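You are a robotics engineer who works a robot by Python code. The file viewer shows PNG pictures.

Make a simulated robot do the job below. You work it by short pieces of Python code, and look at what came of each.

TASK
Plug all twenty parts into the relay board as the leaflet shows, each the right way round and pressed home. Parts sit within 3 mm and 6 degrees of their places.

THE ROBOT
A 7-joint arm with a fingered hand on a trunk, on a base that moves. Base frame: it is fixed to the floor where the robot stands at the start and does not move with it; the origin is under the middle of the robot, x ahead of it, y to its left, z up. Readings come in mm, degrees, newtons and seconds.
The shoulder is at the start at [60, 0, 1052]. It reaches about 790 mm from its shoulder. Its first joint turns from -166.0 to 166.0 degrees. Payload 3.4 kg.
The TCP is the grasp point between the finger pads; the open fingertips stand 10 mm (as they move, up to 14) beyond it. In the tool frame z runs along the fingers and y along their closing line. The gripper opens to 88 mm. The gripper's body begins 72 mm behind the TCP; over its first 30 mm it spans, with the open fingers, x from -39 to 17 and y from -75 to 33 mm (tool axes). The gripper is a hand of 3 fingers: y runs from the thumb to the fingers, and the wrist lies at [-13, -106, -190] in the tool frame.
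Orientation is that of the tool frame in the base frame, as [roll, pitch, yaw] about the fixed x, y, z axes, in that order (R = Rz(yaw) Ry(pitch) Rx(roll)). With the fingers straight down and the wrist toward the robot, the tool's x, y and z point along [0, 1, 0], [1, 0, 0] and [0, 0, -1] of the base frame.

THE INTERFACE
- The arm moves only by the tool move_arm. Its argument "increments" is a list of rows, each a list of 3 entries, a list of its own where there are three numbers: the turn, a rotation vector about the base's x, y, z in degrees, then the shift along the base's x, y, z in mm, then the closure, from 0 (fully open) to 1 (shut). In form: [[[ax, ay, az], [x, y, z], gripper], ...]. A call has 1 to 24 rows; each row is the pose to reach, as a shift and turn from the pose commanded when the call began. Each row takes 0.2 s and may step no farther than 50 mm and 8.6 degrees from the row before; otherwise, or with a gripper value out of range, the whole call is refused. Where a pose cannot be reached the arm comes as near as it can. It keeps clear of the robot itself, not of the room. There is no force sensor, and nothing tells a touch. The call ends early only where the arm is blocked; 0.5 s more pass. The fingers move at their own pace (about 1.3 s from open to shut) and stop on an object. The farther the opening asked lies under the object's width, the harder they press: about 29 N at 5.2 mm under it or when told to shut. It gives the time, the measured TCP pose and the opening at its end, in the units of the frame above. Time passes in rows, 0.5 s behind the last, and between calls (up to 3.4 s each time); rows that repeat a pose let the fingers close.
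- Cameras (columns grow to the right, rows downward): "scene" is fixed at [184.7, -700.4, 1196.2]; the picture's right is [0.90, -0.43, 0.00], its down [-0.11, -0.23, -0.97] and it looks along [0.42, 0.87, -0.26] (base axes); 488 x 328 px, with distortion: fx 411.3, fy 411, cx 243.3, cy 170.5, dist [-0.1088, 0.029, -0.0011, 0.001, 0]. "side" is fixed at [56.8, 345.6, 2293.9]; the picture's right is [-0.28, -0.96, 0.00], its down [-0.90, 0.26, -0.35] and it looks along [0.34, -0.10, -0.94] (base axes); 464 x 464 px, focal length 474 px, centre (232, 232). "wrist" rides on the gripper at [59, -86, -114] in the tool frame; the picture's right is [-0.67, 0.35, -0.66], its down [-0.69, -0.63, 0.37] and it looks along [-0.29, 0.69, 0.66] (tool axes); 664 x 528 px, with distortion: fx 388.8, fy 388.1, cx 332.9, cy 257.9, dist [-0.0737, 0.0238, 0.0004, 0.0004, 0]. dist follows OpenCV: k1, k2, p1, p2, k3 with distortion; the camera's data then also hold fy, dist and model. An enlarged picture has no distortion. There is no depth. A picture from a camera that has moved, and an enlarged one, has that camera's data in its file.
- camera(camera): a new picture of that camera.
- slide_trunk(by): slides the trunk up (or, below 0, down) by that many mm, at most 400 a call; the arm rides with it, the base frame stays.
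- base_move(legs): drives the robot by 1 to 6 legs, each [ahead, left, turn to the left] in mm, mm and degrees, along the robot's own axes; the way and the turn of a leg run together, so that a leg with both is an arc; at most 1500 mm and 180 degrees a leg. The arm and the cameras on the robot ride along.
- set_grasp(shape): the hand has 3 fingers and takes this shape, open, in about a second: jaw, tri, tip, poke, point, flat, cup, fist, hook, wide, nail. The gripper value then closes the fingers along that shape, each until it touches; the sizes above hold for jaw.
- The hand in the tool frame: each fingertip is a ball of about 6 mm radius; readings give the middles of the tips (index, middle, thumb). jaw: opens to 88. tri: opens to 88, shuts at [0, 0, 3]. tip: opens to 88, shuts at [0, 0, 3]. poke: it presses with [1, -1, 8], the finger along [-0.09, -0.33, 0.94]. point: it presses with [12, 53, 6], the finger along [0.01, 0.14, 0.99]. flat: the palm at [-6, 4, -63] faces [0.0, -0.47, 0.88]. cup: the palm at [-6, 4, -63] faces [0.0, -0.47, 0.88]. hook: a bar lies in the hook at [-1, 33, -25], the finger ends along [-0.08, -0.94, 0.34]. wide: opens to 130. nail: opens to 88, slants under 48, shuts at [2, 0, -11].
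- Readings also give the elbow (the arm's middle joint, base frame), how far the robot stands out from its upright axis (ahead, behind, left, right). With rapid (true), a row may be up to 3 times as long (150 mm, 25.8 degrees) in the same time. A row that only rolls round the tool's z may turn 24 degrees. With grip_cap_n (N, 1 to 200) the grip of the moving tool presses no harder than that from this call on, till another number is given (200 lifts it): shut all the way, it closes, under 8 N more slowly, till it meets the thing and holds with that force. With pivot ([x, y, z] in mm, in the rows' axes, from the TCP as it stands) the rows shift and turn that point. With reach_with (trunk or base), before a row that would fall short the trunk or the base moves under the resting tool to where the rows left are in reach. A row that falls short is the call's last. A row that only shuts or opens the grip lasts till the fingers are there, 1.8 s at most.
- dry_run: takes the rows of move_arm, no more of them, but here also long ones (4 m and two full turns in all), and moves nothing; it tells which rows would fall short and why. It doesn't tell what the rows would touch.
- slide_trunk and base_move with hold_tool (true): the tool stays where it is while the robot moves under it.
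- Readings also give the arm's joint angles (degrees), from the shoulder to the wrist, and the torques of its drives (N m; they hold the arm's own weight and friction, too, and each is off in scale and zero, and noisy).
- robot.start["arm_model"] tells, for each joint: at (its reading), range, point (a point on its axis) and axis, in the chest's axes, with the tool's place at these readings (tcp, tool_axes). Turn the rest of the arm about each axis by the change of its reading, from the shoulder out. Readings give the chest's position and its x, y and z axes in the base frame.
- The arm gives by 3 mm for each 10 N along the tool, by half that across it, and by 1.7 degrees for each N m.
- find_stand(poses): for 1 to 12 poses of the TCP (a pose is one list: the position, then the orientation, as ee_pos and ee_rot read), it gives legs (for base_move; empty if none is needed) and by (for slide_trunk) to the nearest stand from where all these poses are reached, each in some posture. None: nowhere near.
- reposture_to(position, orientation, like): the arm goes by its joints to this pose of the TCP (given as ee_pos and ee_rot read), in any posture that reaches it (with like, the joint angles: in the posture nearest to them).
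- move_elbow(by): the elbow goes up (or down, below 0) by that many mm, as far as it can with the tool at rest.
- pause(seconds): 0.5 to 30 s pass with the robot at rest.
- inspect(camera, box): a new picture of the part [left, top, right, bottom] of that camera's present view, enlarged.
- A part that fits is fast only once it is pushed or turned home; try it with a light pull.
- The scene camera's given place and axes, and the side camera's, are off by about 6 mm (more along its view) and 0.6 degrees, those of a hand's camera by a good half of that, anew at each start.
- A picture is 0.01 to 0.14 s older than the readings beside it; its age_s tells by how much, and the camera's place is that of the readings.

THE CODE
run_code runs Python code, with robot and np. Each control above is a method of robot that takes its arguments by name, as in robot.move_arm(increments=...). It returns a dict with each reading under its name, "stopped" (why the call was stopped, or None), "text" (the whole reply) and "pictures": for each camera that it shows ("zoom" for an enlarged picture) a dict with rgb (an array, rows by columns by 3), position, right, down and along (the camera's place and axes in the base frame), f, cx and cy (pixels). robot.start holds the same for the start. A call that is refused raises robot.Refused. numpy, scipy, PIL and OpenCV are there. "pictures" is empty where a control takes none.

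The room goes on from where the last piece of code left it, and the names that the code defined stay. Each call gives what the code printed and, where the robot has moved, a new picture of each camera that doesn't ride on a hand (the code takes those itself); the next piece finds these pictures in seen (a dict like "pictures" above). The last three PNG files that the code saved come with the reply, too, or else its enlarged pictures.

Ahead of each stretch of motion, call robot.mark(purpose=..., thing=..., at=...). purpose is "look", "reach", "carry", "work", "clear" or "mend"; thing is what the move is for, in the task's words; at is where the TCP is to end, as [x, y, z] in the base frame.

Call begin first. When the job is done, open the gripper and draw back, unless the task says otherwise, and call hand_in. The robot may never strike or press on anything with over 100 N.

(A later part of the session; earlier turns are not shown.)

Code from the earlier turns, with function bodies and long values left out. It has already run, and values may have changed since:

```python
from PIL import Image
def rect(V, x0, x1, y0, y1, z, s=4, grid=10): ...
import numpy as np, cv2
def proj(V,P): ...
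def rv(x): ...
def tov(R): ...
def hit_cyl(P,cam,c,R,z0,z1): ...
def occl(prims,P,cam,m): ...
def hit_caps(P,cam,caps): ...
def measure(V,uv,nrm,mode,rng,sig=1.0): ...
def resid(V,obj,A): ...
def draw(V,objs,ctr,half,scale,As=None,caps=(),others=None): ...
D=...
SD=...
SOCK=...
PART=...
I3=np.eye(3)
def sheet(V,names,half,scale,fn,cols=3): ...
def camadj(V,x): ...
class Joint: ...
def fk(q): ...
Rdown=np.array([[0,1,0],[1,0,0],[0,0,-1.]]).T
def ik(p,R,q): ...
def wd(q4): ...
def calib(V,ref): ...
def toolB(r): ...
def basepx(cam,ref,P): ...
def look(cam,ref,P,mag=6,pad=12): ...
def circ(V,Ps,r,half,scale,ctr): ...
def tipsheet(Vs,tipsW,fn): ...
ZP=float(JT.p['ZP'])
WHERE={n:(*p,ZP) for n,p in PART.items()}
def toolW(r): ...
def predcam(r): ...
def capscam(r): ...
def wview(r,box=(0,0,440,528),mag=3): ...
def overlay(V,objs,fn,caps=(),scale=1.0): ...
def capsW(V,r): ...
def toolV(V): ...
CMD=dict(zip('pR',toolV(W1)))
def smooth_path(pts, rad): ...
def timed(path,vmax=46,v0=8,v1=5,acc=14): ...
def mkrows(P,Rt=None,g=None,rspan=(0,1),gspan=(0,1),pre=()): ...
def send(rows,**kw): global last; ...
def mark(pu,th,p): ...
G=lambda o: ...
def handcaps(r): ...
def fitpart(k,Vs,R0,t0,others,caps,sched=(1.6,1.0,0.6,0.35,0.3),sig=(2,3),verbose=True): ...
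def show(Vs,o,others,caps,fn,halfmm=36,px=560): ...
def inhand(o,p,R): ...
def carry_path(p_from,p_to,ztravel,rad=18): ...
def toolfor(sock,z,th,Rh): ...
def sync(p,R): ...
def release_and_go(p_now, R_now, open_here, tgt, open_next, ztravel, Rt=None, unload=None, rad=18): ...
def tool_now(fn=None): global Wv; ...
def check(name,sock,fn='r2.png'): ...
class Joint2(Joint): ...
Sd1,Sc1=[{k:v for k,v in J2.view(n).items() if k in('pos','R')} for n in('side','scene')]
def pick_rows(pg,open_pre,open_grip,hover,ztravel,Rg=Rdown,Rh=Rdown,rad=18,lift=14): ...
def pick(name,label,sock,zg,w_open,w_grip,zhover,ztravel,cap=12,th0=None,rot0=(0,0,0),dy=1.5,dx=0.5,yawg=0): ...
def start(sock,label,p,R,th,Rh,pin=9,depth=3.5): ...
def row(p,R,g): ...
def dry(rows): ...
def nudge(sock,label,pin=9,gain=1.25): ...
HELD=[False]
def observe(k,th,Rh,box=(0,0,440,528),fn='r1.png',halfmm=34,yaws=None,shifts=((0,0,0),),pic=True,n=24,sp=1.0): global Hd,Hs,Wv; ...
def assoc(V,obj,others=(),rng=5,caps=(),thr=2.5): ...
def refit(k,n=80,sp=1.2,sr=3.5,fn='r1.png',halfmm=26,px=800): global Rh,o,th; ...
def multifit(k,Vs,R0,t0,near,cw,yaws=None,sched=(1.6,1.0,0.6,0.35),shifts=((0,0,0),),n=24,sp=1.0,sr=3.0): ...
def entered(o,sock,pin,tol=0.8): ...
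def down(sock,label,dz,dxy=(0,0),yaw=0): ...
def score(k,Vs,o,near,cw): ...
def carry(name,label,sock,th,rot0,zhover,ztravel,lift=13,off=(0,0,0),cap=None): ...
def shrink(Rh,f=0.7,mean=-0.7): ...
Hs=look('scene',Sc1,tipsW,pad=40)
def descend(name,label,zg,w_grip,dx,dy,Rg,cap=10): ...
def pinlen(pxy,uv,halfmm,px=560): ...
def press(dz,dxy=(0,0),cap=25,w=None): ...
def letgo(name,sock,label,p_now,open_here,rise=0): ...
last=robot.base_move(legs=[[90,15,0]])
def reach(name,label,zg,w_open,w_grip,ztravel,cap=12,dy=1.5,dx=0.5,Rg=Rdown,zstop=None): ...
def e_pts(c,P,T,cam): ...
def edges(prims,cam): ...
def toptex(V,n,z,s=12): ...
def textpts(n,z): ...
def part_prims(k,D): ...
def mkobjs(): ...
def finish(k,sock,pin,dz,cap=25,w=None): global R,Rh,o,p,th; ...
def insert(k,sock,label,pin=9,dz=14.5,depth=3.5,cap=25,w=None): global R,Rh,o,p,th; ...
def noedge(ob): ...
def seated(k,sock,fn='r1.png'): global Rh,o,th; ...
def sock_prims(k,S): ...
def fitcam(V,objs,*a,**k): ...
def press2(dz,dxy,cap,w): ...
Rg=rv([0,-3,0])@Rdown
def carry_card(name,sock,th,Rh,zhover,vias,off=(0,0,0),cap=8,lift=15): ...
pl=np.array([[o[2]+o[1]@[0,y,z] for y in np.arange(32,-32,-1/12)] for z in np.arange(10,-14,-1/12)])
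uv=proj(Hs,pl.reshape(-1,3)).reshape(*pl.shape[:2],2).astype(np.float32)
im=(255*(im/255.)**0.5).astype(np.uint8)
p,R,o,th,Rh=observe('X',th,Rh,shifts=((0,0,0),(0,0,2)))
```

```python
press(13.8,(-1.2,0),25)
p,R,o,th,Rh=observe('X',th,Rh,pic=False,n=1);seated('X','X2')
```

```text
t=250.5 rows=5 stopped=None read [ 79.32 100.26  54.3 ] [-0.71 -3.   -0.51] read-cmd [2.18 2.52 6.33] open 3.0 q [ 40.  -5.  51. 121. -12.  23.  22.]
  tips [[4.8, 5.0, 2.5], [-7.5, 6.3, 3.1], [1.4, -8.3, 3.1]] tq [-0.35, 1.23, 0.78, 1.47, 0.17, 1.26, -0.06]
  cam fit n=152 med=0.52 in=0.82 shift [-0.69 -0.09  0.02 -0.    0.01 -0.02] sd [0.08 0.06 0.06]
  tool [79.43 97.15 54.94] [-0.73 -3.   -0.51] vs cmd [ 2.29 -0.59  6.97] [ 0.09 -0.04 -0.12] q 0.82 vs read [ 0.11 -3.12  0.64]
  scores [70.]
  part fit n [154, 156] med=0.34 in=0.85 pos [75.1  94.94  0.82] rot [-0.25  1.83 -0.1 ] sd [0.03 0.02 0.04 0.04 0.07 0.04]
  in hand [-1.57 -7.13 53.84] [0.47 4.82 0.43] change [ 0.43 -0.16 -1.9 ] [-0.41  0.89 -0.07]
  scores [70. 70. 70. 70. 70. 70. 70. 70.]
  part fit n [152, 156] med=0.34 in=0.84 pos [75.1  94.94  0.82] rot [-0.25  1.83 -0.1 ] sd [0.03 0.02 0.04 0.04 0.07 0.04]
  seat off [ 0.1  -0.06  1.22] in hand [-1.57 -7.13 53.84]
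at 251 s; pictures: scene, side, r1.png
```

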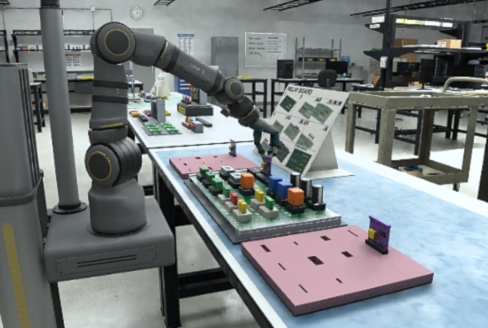

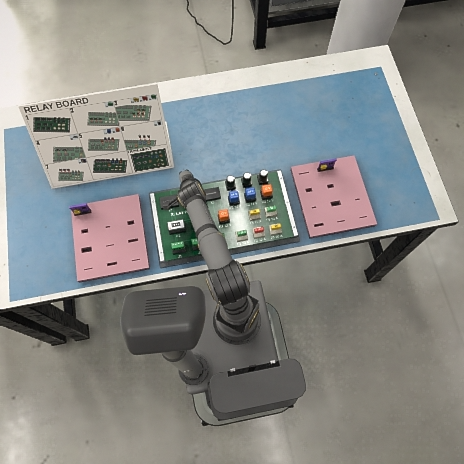

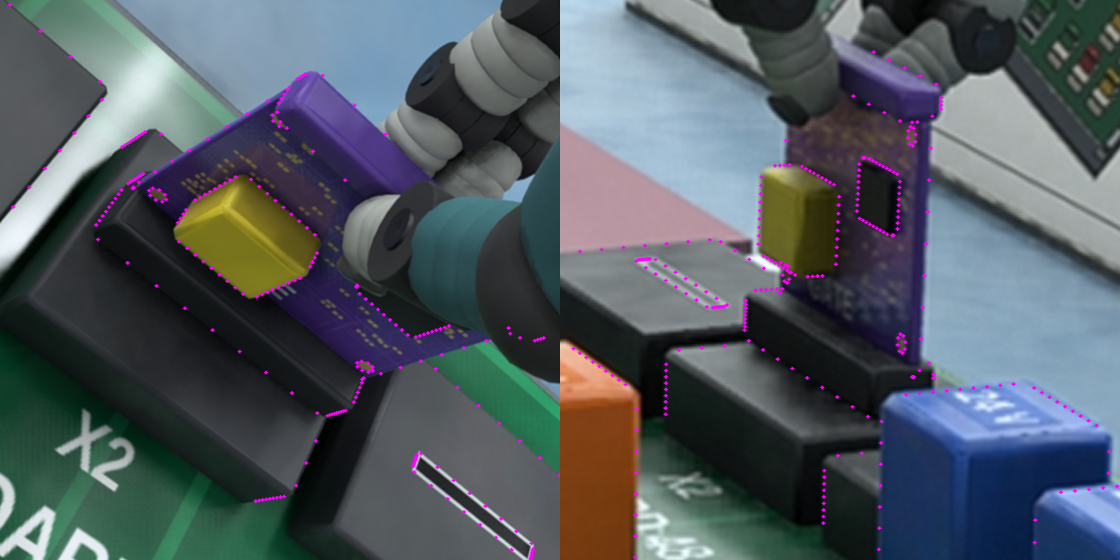

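```python
press(3.2,(-1.9,0),25)
p,R,o,th,Rh=observe('X',th,Rh,pic=False,n=1);seated('X','X2')
```

```text
t=251.4 rows=2 stopped=None read [ 77.72 100.13  46.6 ] [-0.91 -3.   -0.41] read-cmd [2.48 2.39 1.83] open 1.3 q [ 40.  -5.  52. 122. -13.  22.  23.]
  tips [[5.7, 2.3, 3.2], [-9.0, 4.0, 2.2], [0.9, -7.0, 1.3]] tq [-0.2, -0.95, 0.52, -0.68, 0.09, 0.95, 0.02]
  cam fit n=138 med=0.47 in=0.76 shift [-0.68  0.63 -0.38 -0.04  0.    0.07] sd [0.07 0.06 0.06]
  tool [77.75 97.71 46.77] [-0.87 -2.99 -0.49] vs cmd [ 2.51 -0.03  2.  ] [-0.05 -0.03 -0.1 ] q 0.76 vs read [ 0.03 -2.42  0.17]
  scores [-58.]
  part fit n [58, 80] med=0.51 in=0.70 pos [75.93 95.18 -8.9 ] rot [ 0.45 -1.11 -0.56] sd [0.05 0.04 0.08 0.09 0.13 0.1 ]
  in hand [-1.71 -4.71 55.54] [ 1.31  1.89 -0.09] change [-0.14  2.42  1.69] [ 0.83 -2.93 -0.56]
  scores [61. 61. 61. 61. 61. 61. 61. 61.]
  part fit n [127, 145] med=0.32 in=0.86 pos [74.92 95.07 -0.4 ] rot [-0.09  0.26  0.01] sd [0.03 0.02 0.04 0.04 0.07 0.05]
  seat off [-0.08  0.07  0.  ] in hand [-1.96 -5.27 46.99]
at 251 s; pictures: scene, side, r1.png
```

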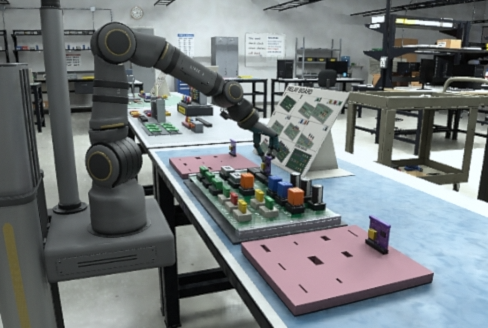

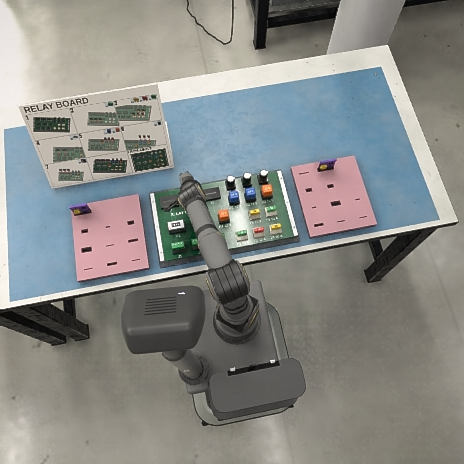

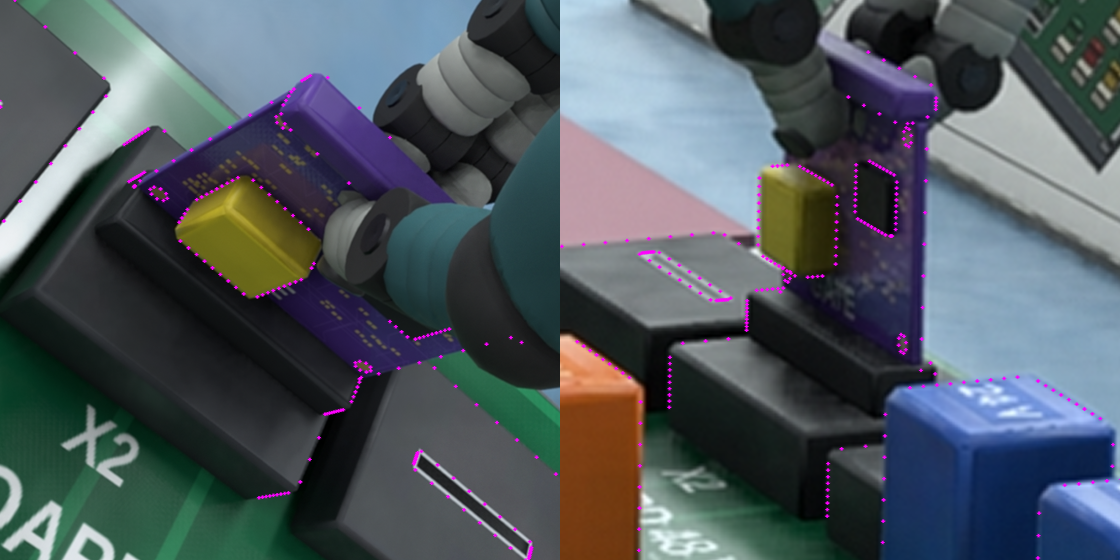

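```python
def letgo_card(name,sock,p_now,open_here=26,unload=False):
    u=p_now-CMD['p'];u[2]-=0.3;p1=CMD['p']+u;mark('clear','card in '+sock,p1)
    if unload: rows=[row(CMD['p']+u*0.6,CMD['R'],CMD['g']),row(p1,CMD['R'],CMD['g']),row(p1,CMD['R'],G(open_here))]
    else: rows=[row(CMD['p']+u*[0.5,0,0],CMD['R'],G(8)),row(p1,CMD['R'],G(16)),row(p1,CMD['R'],G(open_here))]
    send(rows);WHERE[name]=(*SOCK[sock],-0.4);globals()['objs']=mkobjs()
letgo_card('X_R1','X2',p)
reach('X_R2','card for X3',57,26,0,80,dy=0.8,dx=2.3,cap=8,Rg=Rg,zstop=54)
p,R=tool_now('r1.png')
tipsW=np.array(last['fingertips'])@R.T+p;print(tipsW)
```

```text
t=253.5 rows=3 stopped=None read [77.86 99.74 45.7 ] [-0.71 -2.6  -0.41] read-cmd [ 0.11  2.03 -0.77] open 27.8 q [ 41.  -4.  52. 122. -14.  22.  23.]
t=257.2 rows=15 stopped=None read [  99.72 -371.31   52.9 ] [-0.1  -2.9  -0.03] read-cmd [-0.08  2.89 -1.1 ] open 27.8 q [ 57.  46.  11.  54.  27.  58. -61.]
  tips [[4.8, 19.2, 3.0], [-9.5, 18.9, 3.5], [0.3, -19.1, 1.6]]
  cam fit n=148 med=0.31 in=0.91 shift [-0.43 -1.15 -0.25 -0.02 -0.02  0.03] sd [0.09 0.07 0.09]
  tool [ 100.03 -375.45   53.2 ] [-0.08 -2.88 -0.05] vs cmd [ 0.23 -1.25 -0.8 ] [-0.08  0.12 -0.05]
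[[ 119.36 -370.67   51.17]
 [ 119.08 -384.97   50.67]
 [  81.04 -375.13   50.64]]
at 257 s; pictures: scene, side, r1.png
```

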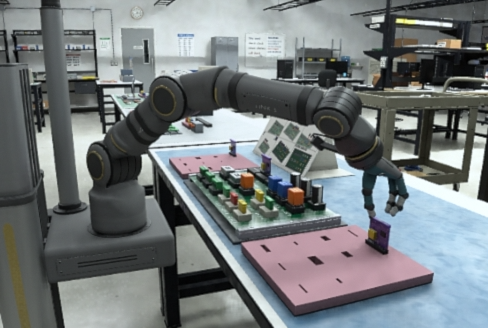

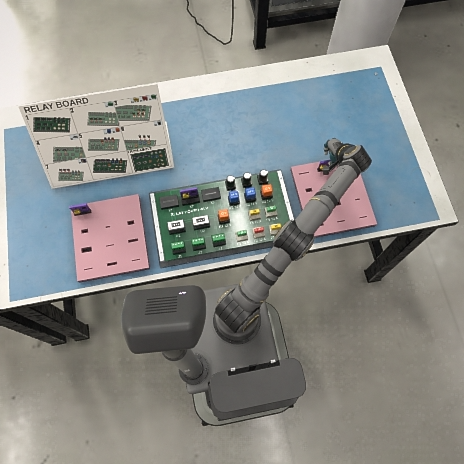

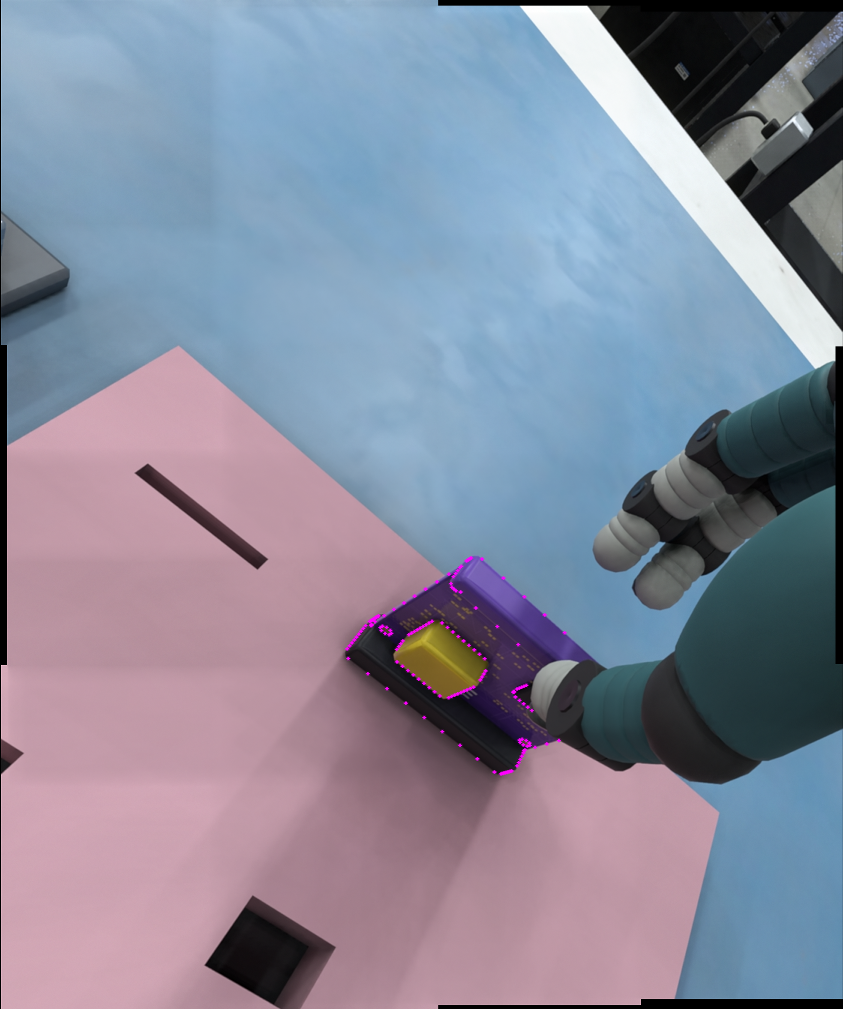

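```python
import inspect as _i
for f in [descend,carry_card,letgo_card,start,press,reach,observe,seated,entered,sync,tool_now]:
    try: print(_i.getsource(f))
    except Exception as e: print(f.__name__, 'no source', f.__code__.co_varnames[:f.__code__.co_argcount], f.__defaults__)
print(CMD, p, PART['X_R2'], SOCK['X3'], SOCK['X1'], PART['X_L'])
```

```text
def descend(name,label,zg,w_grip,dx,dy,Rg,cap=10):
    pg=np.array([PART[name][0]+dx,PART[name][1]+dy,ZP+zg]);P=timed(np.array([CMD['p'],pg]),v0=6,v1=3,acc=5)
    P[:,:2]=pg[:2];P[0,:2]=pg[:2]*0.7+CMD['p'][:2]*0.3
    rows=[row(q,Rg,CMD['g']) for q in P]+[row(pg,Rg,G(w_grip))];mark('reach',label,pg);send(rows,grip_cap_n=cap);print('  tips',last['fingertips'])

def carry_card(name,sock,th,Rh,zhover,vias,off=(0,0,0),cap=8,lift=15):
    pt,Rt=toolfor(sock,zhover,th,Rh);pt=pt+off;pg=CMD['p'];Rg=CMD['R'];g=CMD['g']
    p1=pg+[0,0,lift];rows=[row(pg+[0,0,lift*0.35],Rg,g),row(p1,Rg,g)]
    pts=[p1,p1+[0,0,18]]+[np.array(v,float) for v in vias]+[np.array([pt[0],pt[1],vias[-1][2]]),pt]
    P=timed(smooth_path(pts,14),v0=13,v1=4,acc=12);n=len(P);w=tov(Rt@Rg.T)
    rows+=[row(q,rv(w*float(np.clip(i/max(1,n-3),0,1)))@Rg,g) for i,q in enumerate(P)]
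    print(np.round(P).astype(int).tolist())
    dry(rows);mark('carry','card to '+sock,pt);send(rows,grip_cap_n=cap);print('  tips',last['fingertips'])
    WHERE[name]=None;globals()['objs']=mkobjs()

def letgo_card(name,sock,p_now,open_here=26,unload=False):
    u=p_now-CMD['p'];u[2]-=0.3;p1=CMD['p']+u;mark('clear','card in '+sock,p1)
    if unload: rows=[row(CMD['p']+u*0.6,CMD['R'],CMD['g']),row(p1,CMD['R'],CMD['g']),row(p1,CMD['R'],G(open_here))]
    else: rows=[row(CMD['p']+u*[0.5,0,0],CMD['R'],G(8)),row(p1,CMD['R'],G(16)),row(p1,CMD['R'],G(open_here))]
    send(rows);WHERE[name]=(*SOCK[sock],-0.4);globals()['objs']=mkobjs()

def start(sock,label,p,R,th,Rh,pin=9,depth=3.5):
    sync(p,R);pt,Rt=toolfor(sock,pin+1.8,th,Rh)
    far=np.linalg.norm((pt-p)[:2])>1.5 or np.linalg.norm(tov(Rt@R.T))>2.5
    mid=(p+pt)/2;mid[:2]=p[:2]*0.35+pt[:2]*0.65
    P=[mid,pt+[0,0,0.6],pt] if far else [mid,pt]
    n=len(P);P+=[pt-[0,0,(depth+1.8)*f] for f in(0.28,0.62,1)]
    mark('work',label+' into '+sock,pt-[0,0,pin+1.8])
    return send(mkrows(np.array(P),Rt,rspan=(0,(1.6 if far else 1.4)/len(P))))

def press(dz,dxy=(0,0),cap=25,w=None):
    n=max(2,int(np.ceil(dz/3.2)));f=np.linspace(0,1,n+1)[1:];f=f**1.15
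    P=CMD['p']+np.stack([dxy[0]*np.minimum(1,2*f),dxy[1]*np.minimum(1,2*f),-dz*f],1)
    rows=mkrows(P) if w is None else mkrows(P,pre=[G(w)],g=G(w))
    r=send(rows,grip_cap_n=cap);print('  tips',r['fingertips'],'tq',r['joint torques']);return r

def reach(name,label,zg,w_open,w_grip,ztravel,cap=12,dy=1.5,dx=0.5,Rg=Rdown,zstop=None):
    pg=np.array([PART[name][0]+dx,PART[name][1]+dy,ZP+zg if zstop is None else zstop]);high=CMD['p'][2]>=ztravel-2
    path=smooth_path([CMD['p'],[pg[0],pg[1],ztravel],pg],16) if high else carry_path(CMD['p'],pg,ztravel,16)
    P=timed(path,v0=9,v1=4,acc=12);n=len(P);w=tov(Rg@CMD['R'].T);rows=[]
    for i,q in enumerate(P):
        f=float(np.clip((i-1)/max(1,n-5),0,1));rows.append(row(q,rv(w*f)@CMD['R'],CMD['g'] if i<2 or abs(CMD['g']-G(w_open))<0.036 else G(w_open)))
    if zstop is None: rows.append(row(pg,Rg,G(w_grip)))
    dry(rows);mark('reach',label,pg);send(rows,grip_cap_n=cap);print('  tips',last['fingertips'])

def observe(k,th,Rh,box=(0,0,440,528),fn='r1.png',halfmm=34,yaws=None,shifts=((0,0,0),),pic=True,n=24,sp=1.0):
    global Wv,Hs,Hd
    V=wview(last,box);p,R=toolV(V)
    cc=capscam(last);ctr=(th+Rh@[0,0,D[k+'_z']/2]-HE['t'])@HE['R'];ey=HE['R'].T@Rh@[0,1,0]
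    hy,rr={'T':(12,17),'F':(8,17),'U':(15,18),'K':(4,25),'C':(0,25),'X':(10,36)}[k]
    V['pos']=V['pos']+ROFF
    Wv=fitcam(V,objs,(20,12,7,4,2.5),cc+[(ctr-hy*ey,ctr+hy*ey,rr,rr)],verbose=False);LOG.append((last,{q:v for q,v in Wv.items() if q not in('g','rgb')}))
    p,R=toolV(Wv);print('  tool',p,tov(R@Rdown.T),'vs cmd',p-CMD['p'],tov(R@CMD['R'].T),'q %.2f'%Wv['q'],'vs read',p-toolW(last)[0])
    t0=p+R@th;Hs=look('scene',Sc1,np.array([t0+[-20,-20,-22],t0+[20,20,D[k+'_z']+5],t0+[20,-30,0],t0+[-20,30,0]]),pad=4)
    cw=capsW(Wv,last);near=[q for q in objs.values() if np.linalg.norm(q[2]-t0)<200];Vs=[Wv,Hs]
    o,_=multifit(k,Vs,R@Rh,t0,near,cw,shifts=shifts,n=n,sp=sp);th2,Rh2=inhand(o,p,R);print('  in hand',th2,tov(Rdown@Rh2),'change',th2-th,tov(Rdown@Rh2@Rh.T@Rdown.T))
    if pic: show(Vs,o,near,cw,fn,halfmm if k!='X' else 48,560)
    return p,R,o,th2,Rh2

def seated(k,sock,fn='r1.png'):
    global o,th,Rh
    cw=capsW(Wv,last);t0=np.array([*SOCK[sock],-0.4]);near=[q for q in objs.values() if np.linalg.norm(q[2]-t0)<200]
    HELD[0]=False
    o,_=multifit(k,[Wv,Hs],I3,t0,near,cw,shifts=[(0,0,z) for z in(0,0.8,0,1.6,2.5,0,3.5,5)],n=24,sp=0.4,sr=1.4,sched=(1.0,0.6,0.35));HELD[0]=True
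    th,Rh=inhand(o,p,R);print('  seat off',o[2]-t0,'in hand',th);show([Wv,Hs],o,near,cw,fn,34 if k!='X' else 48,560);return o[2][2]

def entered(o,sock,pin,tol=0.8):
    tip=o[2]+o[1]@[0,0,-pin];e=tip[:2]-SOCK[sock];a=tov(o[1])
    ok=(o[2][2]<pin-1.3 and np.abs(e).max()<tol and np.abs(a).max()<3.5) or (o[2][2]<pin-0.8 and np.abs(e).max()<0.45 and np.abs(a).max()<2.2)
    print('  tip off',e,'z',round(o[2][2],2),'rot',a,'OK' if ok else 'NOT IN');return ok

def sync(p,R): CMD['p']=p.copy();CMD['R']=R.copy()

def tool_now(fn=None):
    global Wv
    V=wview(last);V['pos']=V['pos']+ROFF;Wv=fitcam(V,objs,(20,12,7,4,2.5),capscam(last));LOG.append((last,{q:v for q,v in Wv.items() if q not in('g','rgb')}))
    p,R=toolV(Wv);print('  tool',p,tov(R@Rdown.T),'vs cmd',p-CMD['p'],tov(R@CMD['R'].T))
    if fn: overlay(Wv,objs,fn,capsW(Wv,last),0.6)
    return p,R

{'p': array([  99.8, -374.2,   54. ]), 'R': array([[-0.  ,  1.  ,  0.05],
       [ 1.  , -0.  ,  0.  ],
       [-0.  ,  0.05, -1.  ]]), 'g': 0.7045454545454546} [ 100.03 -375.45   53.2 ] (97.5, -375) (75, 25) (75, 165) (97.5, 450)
at 257 s; pictures: none, as the robot has not moved
```

```python
print(tov(R@Rdown.T))
sync(p,R);descend('X_R2','card for X3',57.7,0,2.2,0.5,R,cap=8)
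WHERE['X_R2']=None;objs=mkobjs(); th=np.array([-2,-6,57.3]);Rh=Rdown.T@rv([0.5,2.8,0.5])
p,R,o,th,Rh=observe('X',th,Rh)
print(last['text'][:600])
```

```text
[-0.08 -2.88 -0.05]
t=260.2 rows=4 stopped=None read [  98.75 -371.69   35.9 ] [-0.1  -2.9  -0.03] read-cmd [-0.95  2.81 -1.47] open 5.6 q [ 57.  46.  11.  57.  27.  55. -63.]
  tips [[4.9, 7.2, 3.3], [-9.1, 8.0, 2.8], [-0.4, -7.9, 2.3]]
Traceback (most recent call last):
  File "code108", line 4, in <module>
    p,R,o,th,Rh=observe('X',th,Rh)
                ~~~~~~~^^^^^^^^^^^
  File "code46", line 8, in observe
    Wv=fitcam(V,objs,(20,12,7,4,2.5),cc+[(ctr-hy*ey,ctr+hy*ey,rr,rr)],verbose=False);LOG.append((last,{q:v for q,v in Wv.items() if q not in('g','rgb')}))
  File "code91", line 4, in fitcam
    return _fitcam(V,{n:(noedge(q) if (n in PART and q[2][2]>-5 and not USEPLACED[0]) else q) for n,q in objs.items()},*a,**k)
  File "code19", line 31, in fitcam
    J=np.vstack(Js);r=np.concatenate(rs);dx=np.zeros(6)
ValueError: need at least one array to concatenate
at 260 s; pictures: scene, side, 1393_zoom.png, 1394_zoom.png, 1395_zoom.png
```

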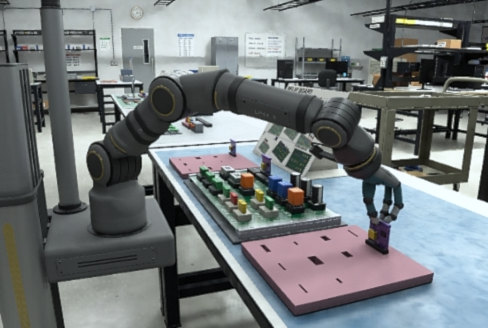

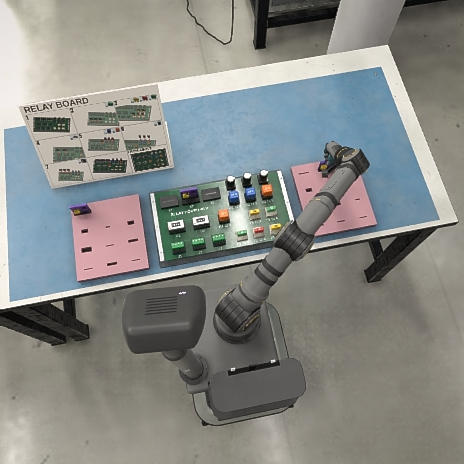

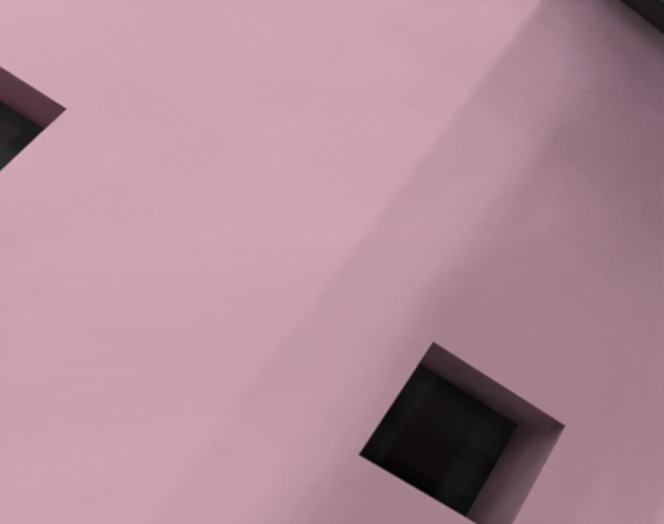

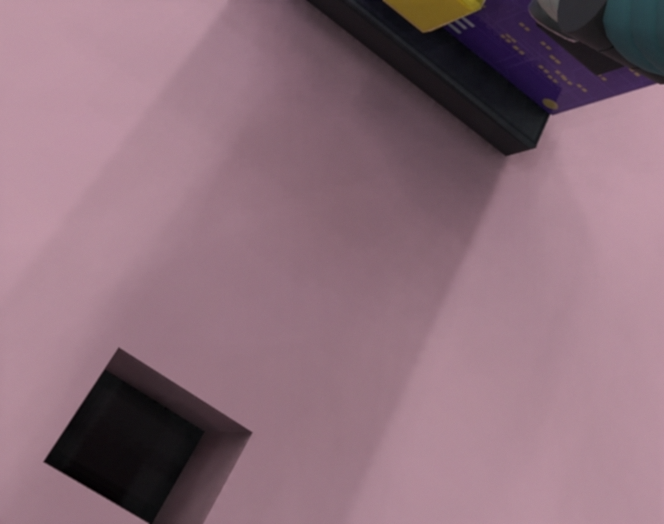

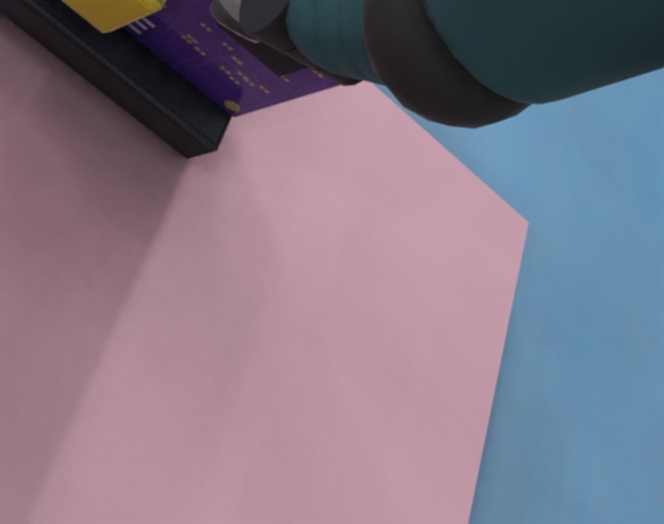

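```python
r=robot.camera(camera='wrist');from PIL import Image
Image.fromarray(r['pictures']['wrist']['rgb']).save('w.png')
r=robot.inspect(camera='scene',box=[345,190,425,270]);Image.fromarray(r['pictures']['zoom']['rgb']).save('z.png')
print({k:v for k,v in D.items() if k.startswith('X')})
```

```text
{'X_bx': 5.8494825501780845, 'X_by': 27.91780396543773, 'X_bz': 8.954917739182354, 'X_px': 1.14990753226843, 'X_py': 27.876056619458367, 'X_tx': 3.6944784126012578, 'X_ty': 27.913011133719444, 'X_z0': 50.8642050951359, 'X_z': 57.04978174467094, 'X_r': 1.0079679448248118, 'X_yx': -3.0599610331070597, 'X_yy': 12.057082212921587, 'X_yz': 25.01144436979762, 'X_yhx': 3.836934380050115, 'X_yhy': 9.030906347760727, 'X_yhz': 7.971214766062598, 'X_cy': -13.986771882018294, 'X_cz': 35.15527053780992, 'X_chy': 6.935800305527615, 'X_chz': 5.198480964195283, 'X_cx': 0.015032782448479172, 'X_gy': 24.94269946501214, 'X_gz0': 12.209921975814396, 'X_gz1': 47.987638324163875, 'X_p0': 1.8569790051238335, 'X_t0': 1.0187734465948513, 'X_b0': 0.018593928473201515}
at 260 s; pictures: w.png, z.png
```

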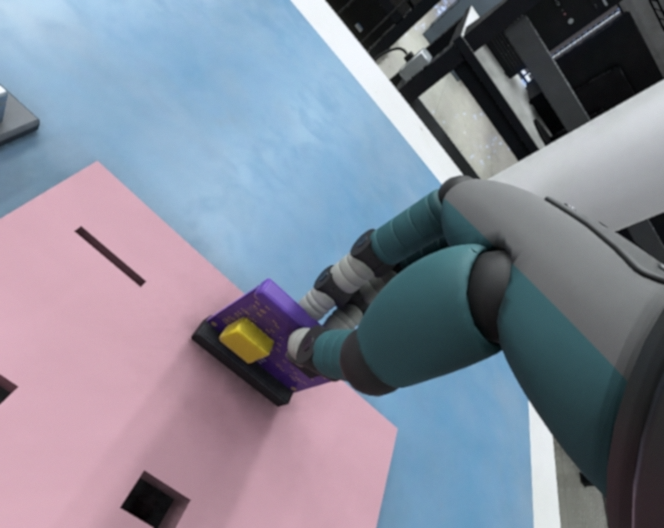

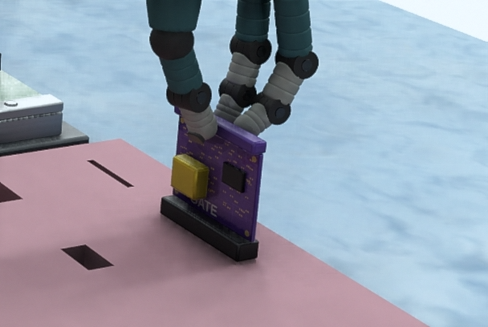

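```python
WHERE['X_R2']=(*PART['X_R2'],ZP);objs=mkobjs()
p,R=tool_now('r1.png')
th=R.T@(np.array(WHERE['X_R2'])-p);Rh=R.T
print(th,tov(Rdown@Rh))
```

```text
cam fit n=152 med=0.60 in=0.67 shift [-0.61  0.9   0.93  0.   -0.01  0.03] sd [0.09 0.07 0.09]
  tool [  98.93 -373.76   37.41] [-0.07 -2.91 -0.05] vs cmd [-0.77  0.74  0.04] [ 0.01 -0.02  0.01]
[-1.17 -4.36 57.59] [0.07 2.91 0.05]
at 260 s; pictures: r1.png
```

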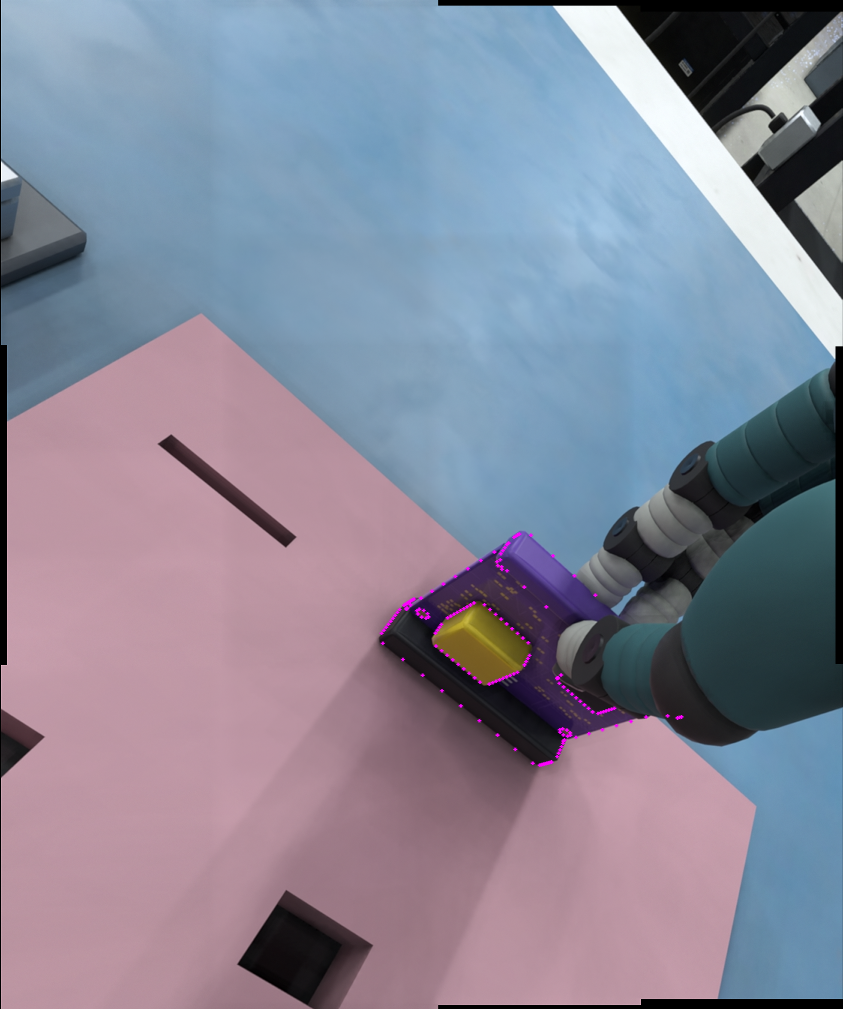

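```python
print(SOCK)
def preview(sock,th,Rh,zhover,vias,off=(0,0,0),lift=15):
    pt,Rt=toolfor(sock,zhover,th,Rh);pt=pt+off;pg=CMD['p'];Rg=CMD['R'];g=CMD['g']
    p1=pg+[0,0,lift];rows=[row(pg+[0,0,lift*0.35],Rg,g),row(p1,Rg,g)]
    pts=[p1,p1+[0,0,18]]+[np.array(v,float) for v in vias]+[np.array([pt[0],pt[1],vias[-1][2]]),pt]
    P=timed(smooth_path(pts,14),v0=13,v1=4,acc=12);n=len(P);w=tov(Rt@Rg.T)
    rows+=[row(q,rv(w*float(np.clip(i/max(1,n-3),0,1)))@Rg,g) for i,q in enumerate(P)]
    for q in P: print(np.round(q),'tab z',round(q[2]-th[2]-8.4),'y range',round(q[1]-29),round(q[1]+27))
    print(len(rows));dry(rows)
preview('X3',th,Rh,15,[(95,-262,118)],off=(0,-1,0))
```

```text
{'J1': (-88, 160), 'J2': (-88, 95), 'J3': (-88, 30), 'F1': (-88, -45), 'F2': (-88, -100), 'F3': (-88, -155), 'F4': (-25, -100), 'F5': (-25, -155), 'U1': (-18, 155), 'U2': (-18, 75), 'K1': (-18, 0), 'K2': (40, -45), 'K3': (40, -100), 'K4': (40, -155), 'C1': (96, -45), 'C2': (96, -100), 'C3': (96, -155), 'X1': (75, 165), 'X2': (75, 95), 'X3': (75, 25)}
[ 100. -372.   64.] tab z -2 y range -401 -345
[  99. -354.   79.] tab z 13 y range -383 -327
[  97. -322.   93.] tab z 27 y range -351 -295
[  96. -281.  110.] tab z 44 y range -310 -254
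[  93. -239.  118.] tab z 52 y range -268 -212
[  91. -195.  118.] tab z 52 y range -224 -168
[  88. -151.  118.] tab z 52 y range -180 -124
[  85. -108.  118.] tab z 52 y range -137 -81
[ 82. -64. 118.] tab z 52 y range -93 -37
[ 79. -20. 118.] tab z 52 y range -49 7
[ 77.  17. 115.] tab z 49 y range -12 44
[76. 25. 92.] tab z 26 y range -4 52
[76. 25. 77.] tab z 11 y range -4 52
[76. 25. 73.] tab z 7 y range -4 52
16
at 260 s; pictures: scene, side
```

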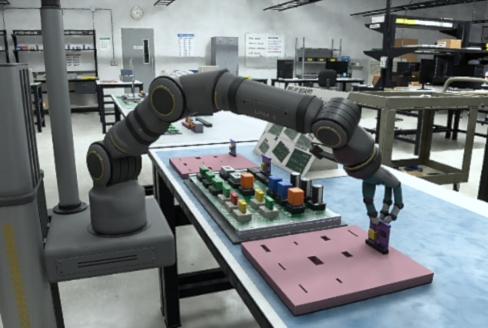

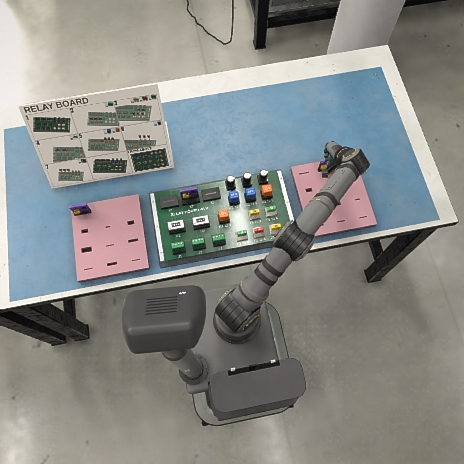

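```python
carry_card('X_R2','X3',th,Rh,15,[(95,-262,118)],off=(0,-1,0))
p,R,o,th,Rh=observe('X',th,Rh,sp=1.5)
```

```text
[[100, -372, 64], [99, -354, 79], [97, -322, 93], [96, -281, 110], [93, -239, 118], [91, -195, 118], [88, -151, 118], [85, -108, 118], [82, -64, 118], [79, -20, 118], [77, 17, 115], [76, 25, 92], [76, 25, 77], [76, 25, 73]]
t=264.6 rows=16 stopped=None read [75.19 28.56 71.3 ] [-0.1  -2.9  -0.03] read-cmd [-1.24  3.32 -1.44] open 6.3 q [ 35.  -8.  31. 121.  13.  26. -12.]
  tips [[4.9, 7.2, 3.3], [-9.1, 8.0, 2.8], [-0.4, -7.9, 2.3]]
  cam fit n=102 med=0.21 in=0.79 shift [-0.31 -0.01  0.89  0.05 -0.03 -0.01] sd [0.08 0.08 0.07]
  tool [75.74 25.68 72.77] [-0.07 -2.9   0.02] vs cmd [-0.69  0.44  0.03] [-0.    0.    0.07] q 0.79 vs read [ 0.54 -2.88  1.47]
  scores [76. 76. 76. 76. 76. 76. 76. 76.]
  part fit n [151, 154] med=0.46 in=0.87 pos [74.02 24.93 15.92] rot [-0.18  0.17  1.95] sd [0.03 0.02 0.04 0.03 0.06 0.05]
  in hand [-0.67 -4.59 56.68] [-0.05  3.07  1.93] change [ 0.49 -0.24 -0.91] [-0.08  0.16  1.88]
at 265 s; pictures: scene, side, r1.png
```

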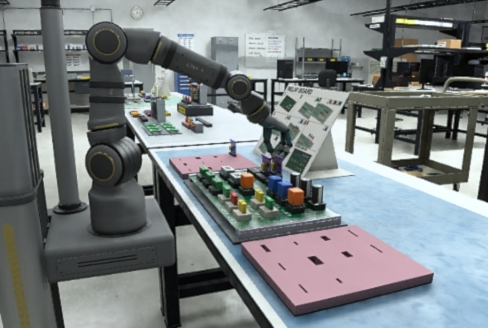

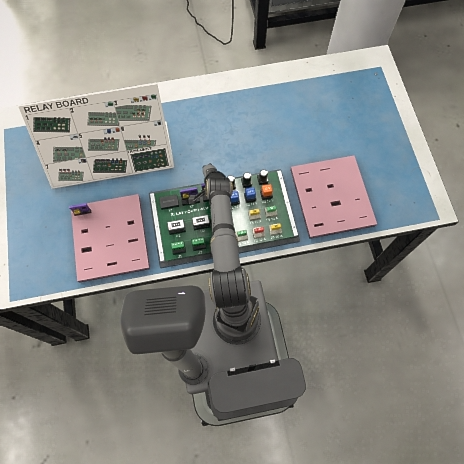

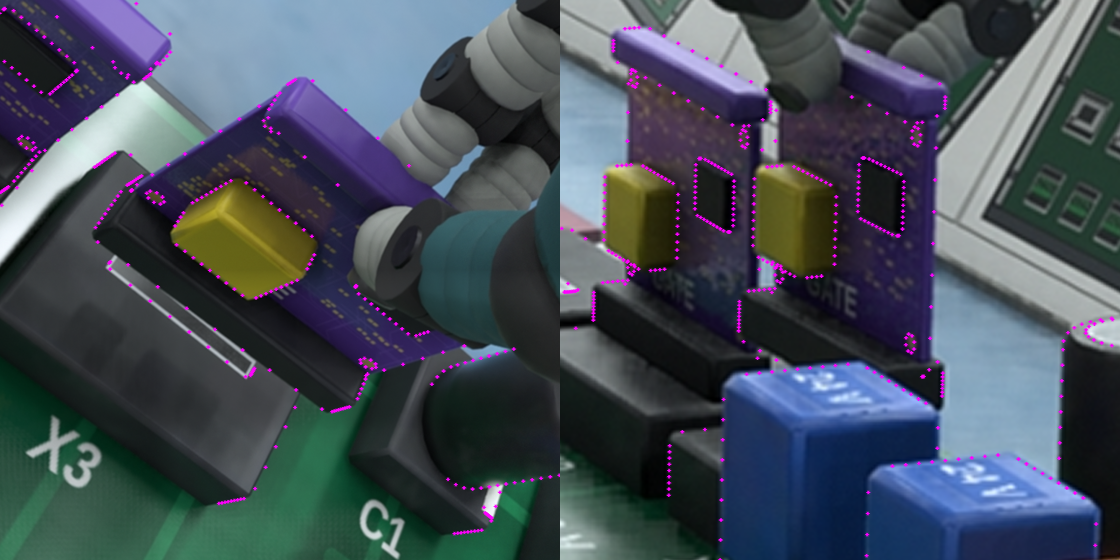

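```python
start('X3','card',p,R,th,Rh,8.4,3.5)
p,R,o,th,Rh=observe('X',th,Rh,shifts=((0,0,0),(0,0,2)));entered(o,'X3',8.4)
```

```text
t=265.8 rows=5 stopped=None read [76.36 28.96 63.9 ] [ 0.34 -3.01 -2.14] read-cmd [-0.21  3.44  2.15] open 6.2 q [ 36.  -8.  33. 122.  10.  24.  -8.]
  cam fit n=97 med=0.25 in=0.84 shift [ 0.3  -0.79 -0.45  0.03 -0.03  0.  ] sd [0.08 0.07 0.06]
  tool [77.5  25.28 64.02] [ 0.38 -3.01 -2.11] vs cmd [ 0.93 -0.23  2.28] [ 0.33  0.06 -0.17] q 0.84 vs read [ 1.14 -3.68  0.12]
  scores [82. 82. 82. 82. 82. 82. 82. 82.]
  part fit n [149, 127] med=0.25 in=0.90 pos [75.15 25.47  7.88] rot [ 0.66  0.55 -0.03] sd [0.03 0.02 0.04 0.04 0.06 0.04]
  in hand [-0.32 -5.29 55.94] [0.27 3.57 2.06] change [ 0.35 -0.7  -0.74] [0.32 0.5  0.12]
  tip off [0.07 0.56] z 7.88 rot [ 0.66  0.55 -0.03] NOT IN
at 266 s; pictures: scene, side, r1.png
```

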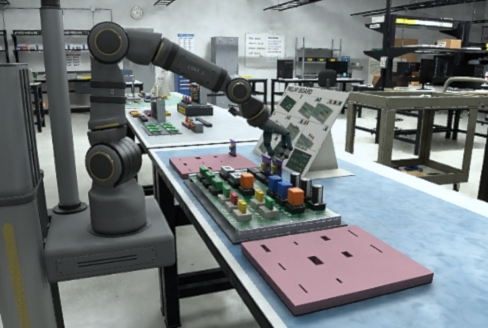

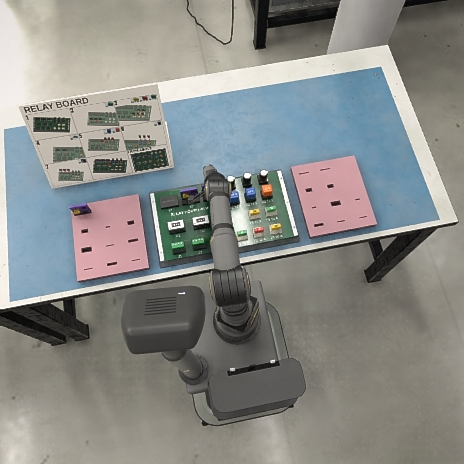

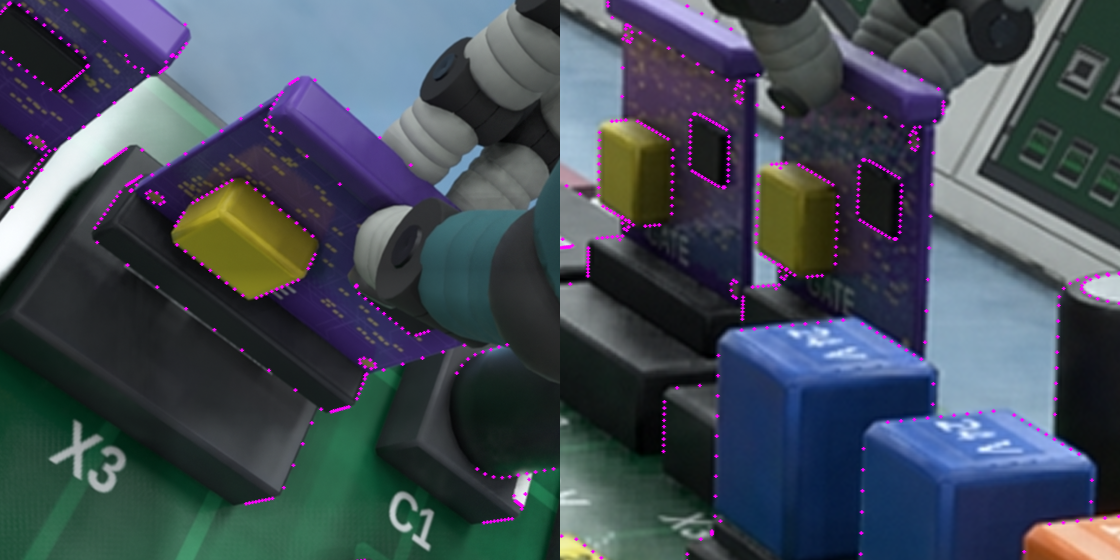

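```python
print({k:round(v,2) for k,v in SD.items() if k.startswith('X')})
print(last['joint torques'])
r=robot.inspect(camera='wrist',box=[170,290,330,430]);Image.fromarray(r['pictures']['zoom']['rgb']).save('z.png')
```

```text
{'Xx': 19.73, 'Xy': 30.0}
[-0.11, -2.52, -0.95, -3.25, 0.09, -0.27, -0.05]
at 266 s; pictures: z.png
```

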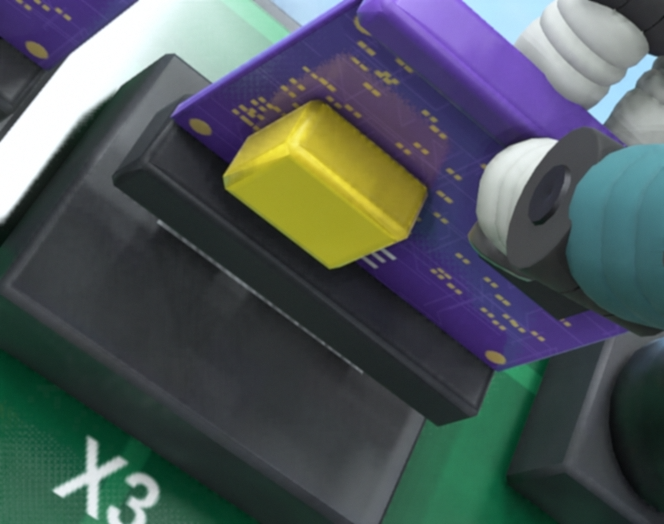

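```python
print(SD['xx'],SD['xy'])
HELD[0]=False
t0=np.array([75,95,-0.4]);pts=np.array([t0+[-20,-20,-15],t0+[20,20,62],t0+[20,-30,0],t0+[-20,30,0]])
A=look('scene',Sc1,pts,pad=4);near=[q for n,q in objs.items() if n!='X_R1' and np.linalg.norm(q[2]-t0)<250]+[o]
cw=capsW(Wv,last)
o2,_=fitpart('X',[Wv,A],I3,t0,near,cw,(1.5,1,0.6,0.4));print(o2[2]-t0,tov(o2[1]));show([Wv,A],o2,near,cw,'r2.png',48,560)
HELD[0]=True
```

```text
1.95 17.95
  part fit n [189, 159] med=0.34 in=0.91 pos [75.17 94.89 -0.44] rot [-0.01 -0.3  -0.  ] sd [0.02 0.01 0.04 0.03 0.05 0.05]
[ 0.17 -0.11 -0.04] [-0.01 -0.3  -0.  ]
at 266 s; pictures: r2.png
```

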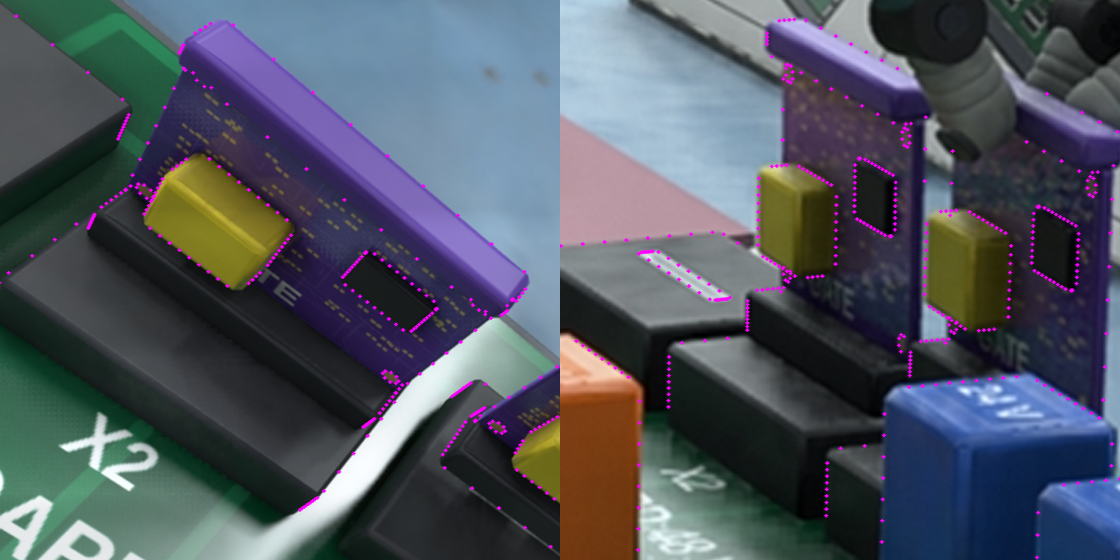

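```python
c=CMD['p']+[-0.7,-0.9,0];Rc=rv([-0.5,0,0])@CMD['R']
mark('work','card into X3',c-[0,0,14])
rows=[row(c+[0,0,1.0],Rc,CMD['g']),row(c+[0,0,0.2],Rc,CMD['g']),row(c+[-0.2,0,-1.2],Rc,CMD['g']),row(c+[-0.4,0,-2.5],Rc,CMD['g'])]
send(rows,grip_cap_n=22)
p,R,o,th,Rh=observe('X',th,Rh,shifts=((0,0,0),(0,0,2)));entered(o,'X3',8.4);print(last['fingertips'],last['joint torques'])
```

```text
t=266.9 rows=4 stopped=None read [75.6  24.98 61.2 ] [-0.15 -3.   -2.03] read-cmd [0.12 0.36 1.95] open 4.1 q [ 36.  -8.  33. 123.  10.  24.  -7.]
Traceback (most recent call last):
  File "code117", line 5, in <module>
    p,R,o,th,Rh=observe('X',th,Rh,shifts=((0,0,0),(0,0,2)));entered(o,'X3',8.4);print(last['fingertips'],last['joint torques'])
                ~~~~~~~^^^^^^^^^^^^^^^^^^^^^^^^^^^^^^^^^^^^
  File "code46", line 4, in observe
    V=wview(last,box);p,R=toolV(V)
  File "code19", line 53, in wview
    V=mosaic('wrist',list(box),mag);V['pos0'],V['R0']=V['pos'],V['R'];V['read']={k:v for k,v in r.items() if k not in('pictures','text')};return calib(V,predcam(r))
  File "code7", line 26, in mosaic
    return dict(cam=cam,rgb=img,f=F,cx=cx-0.5,cy=cy-0.5,pos=np.array(z['position'],float),R=orth(Rc(z)))  # cx in index coords
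                                                                                                 ~~^^^
TypeError: 'numpy.ndarray' object is not callable
at 267 s; pictures: scene, side, 1456_zoom.png, 1457_zoom.png, 1458_zoom.png
```

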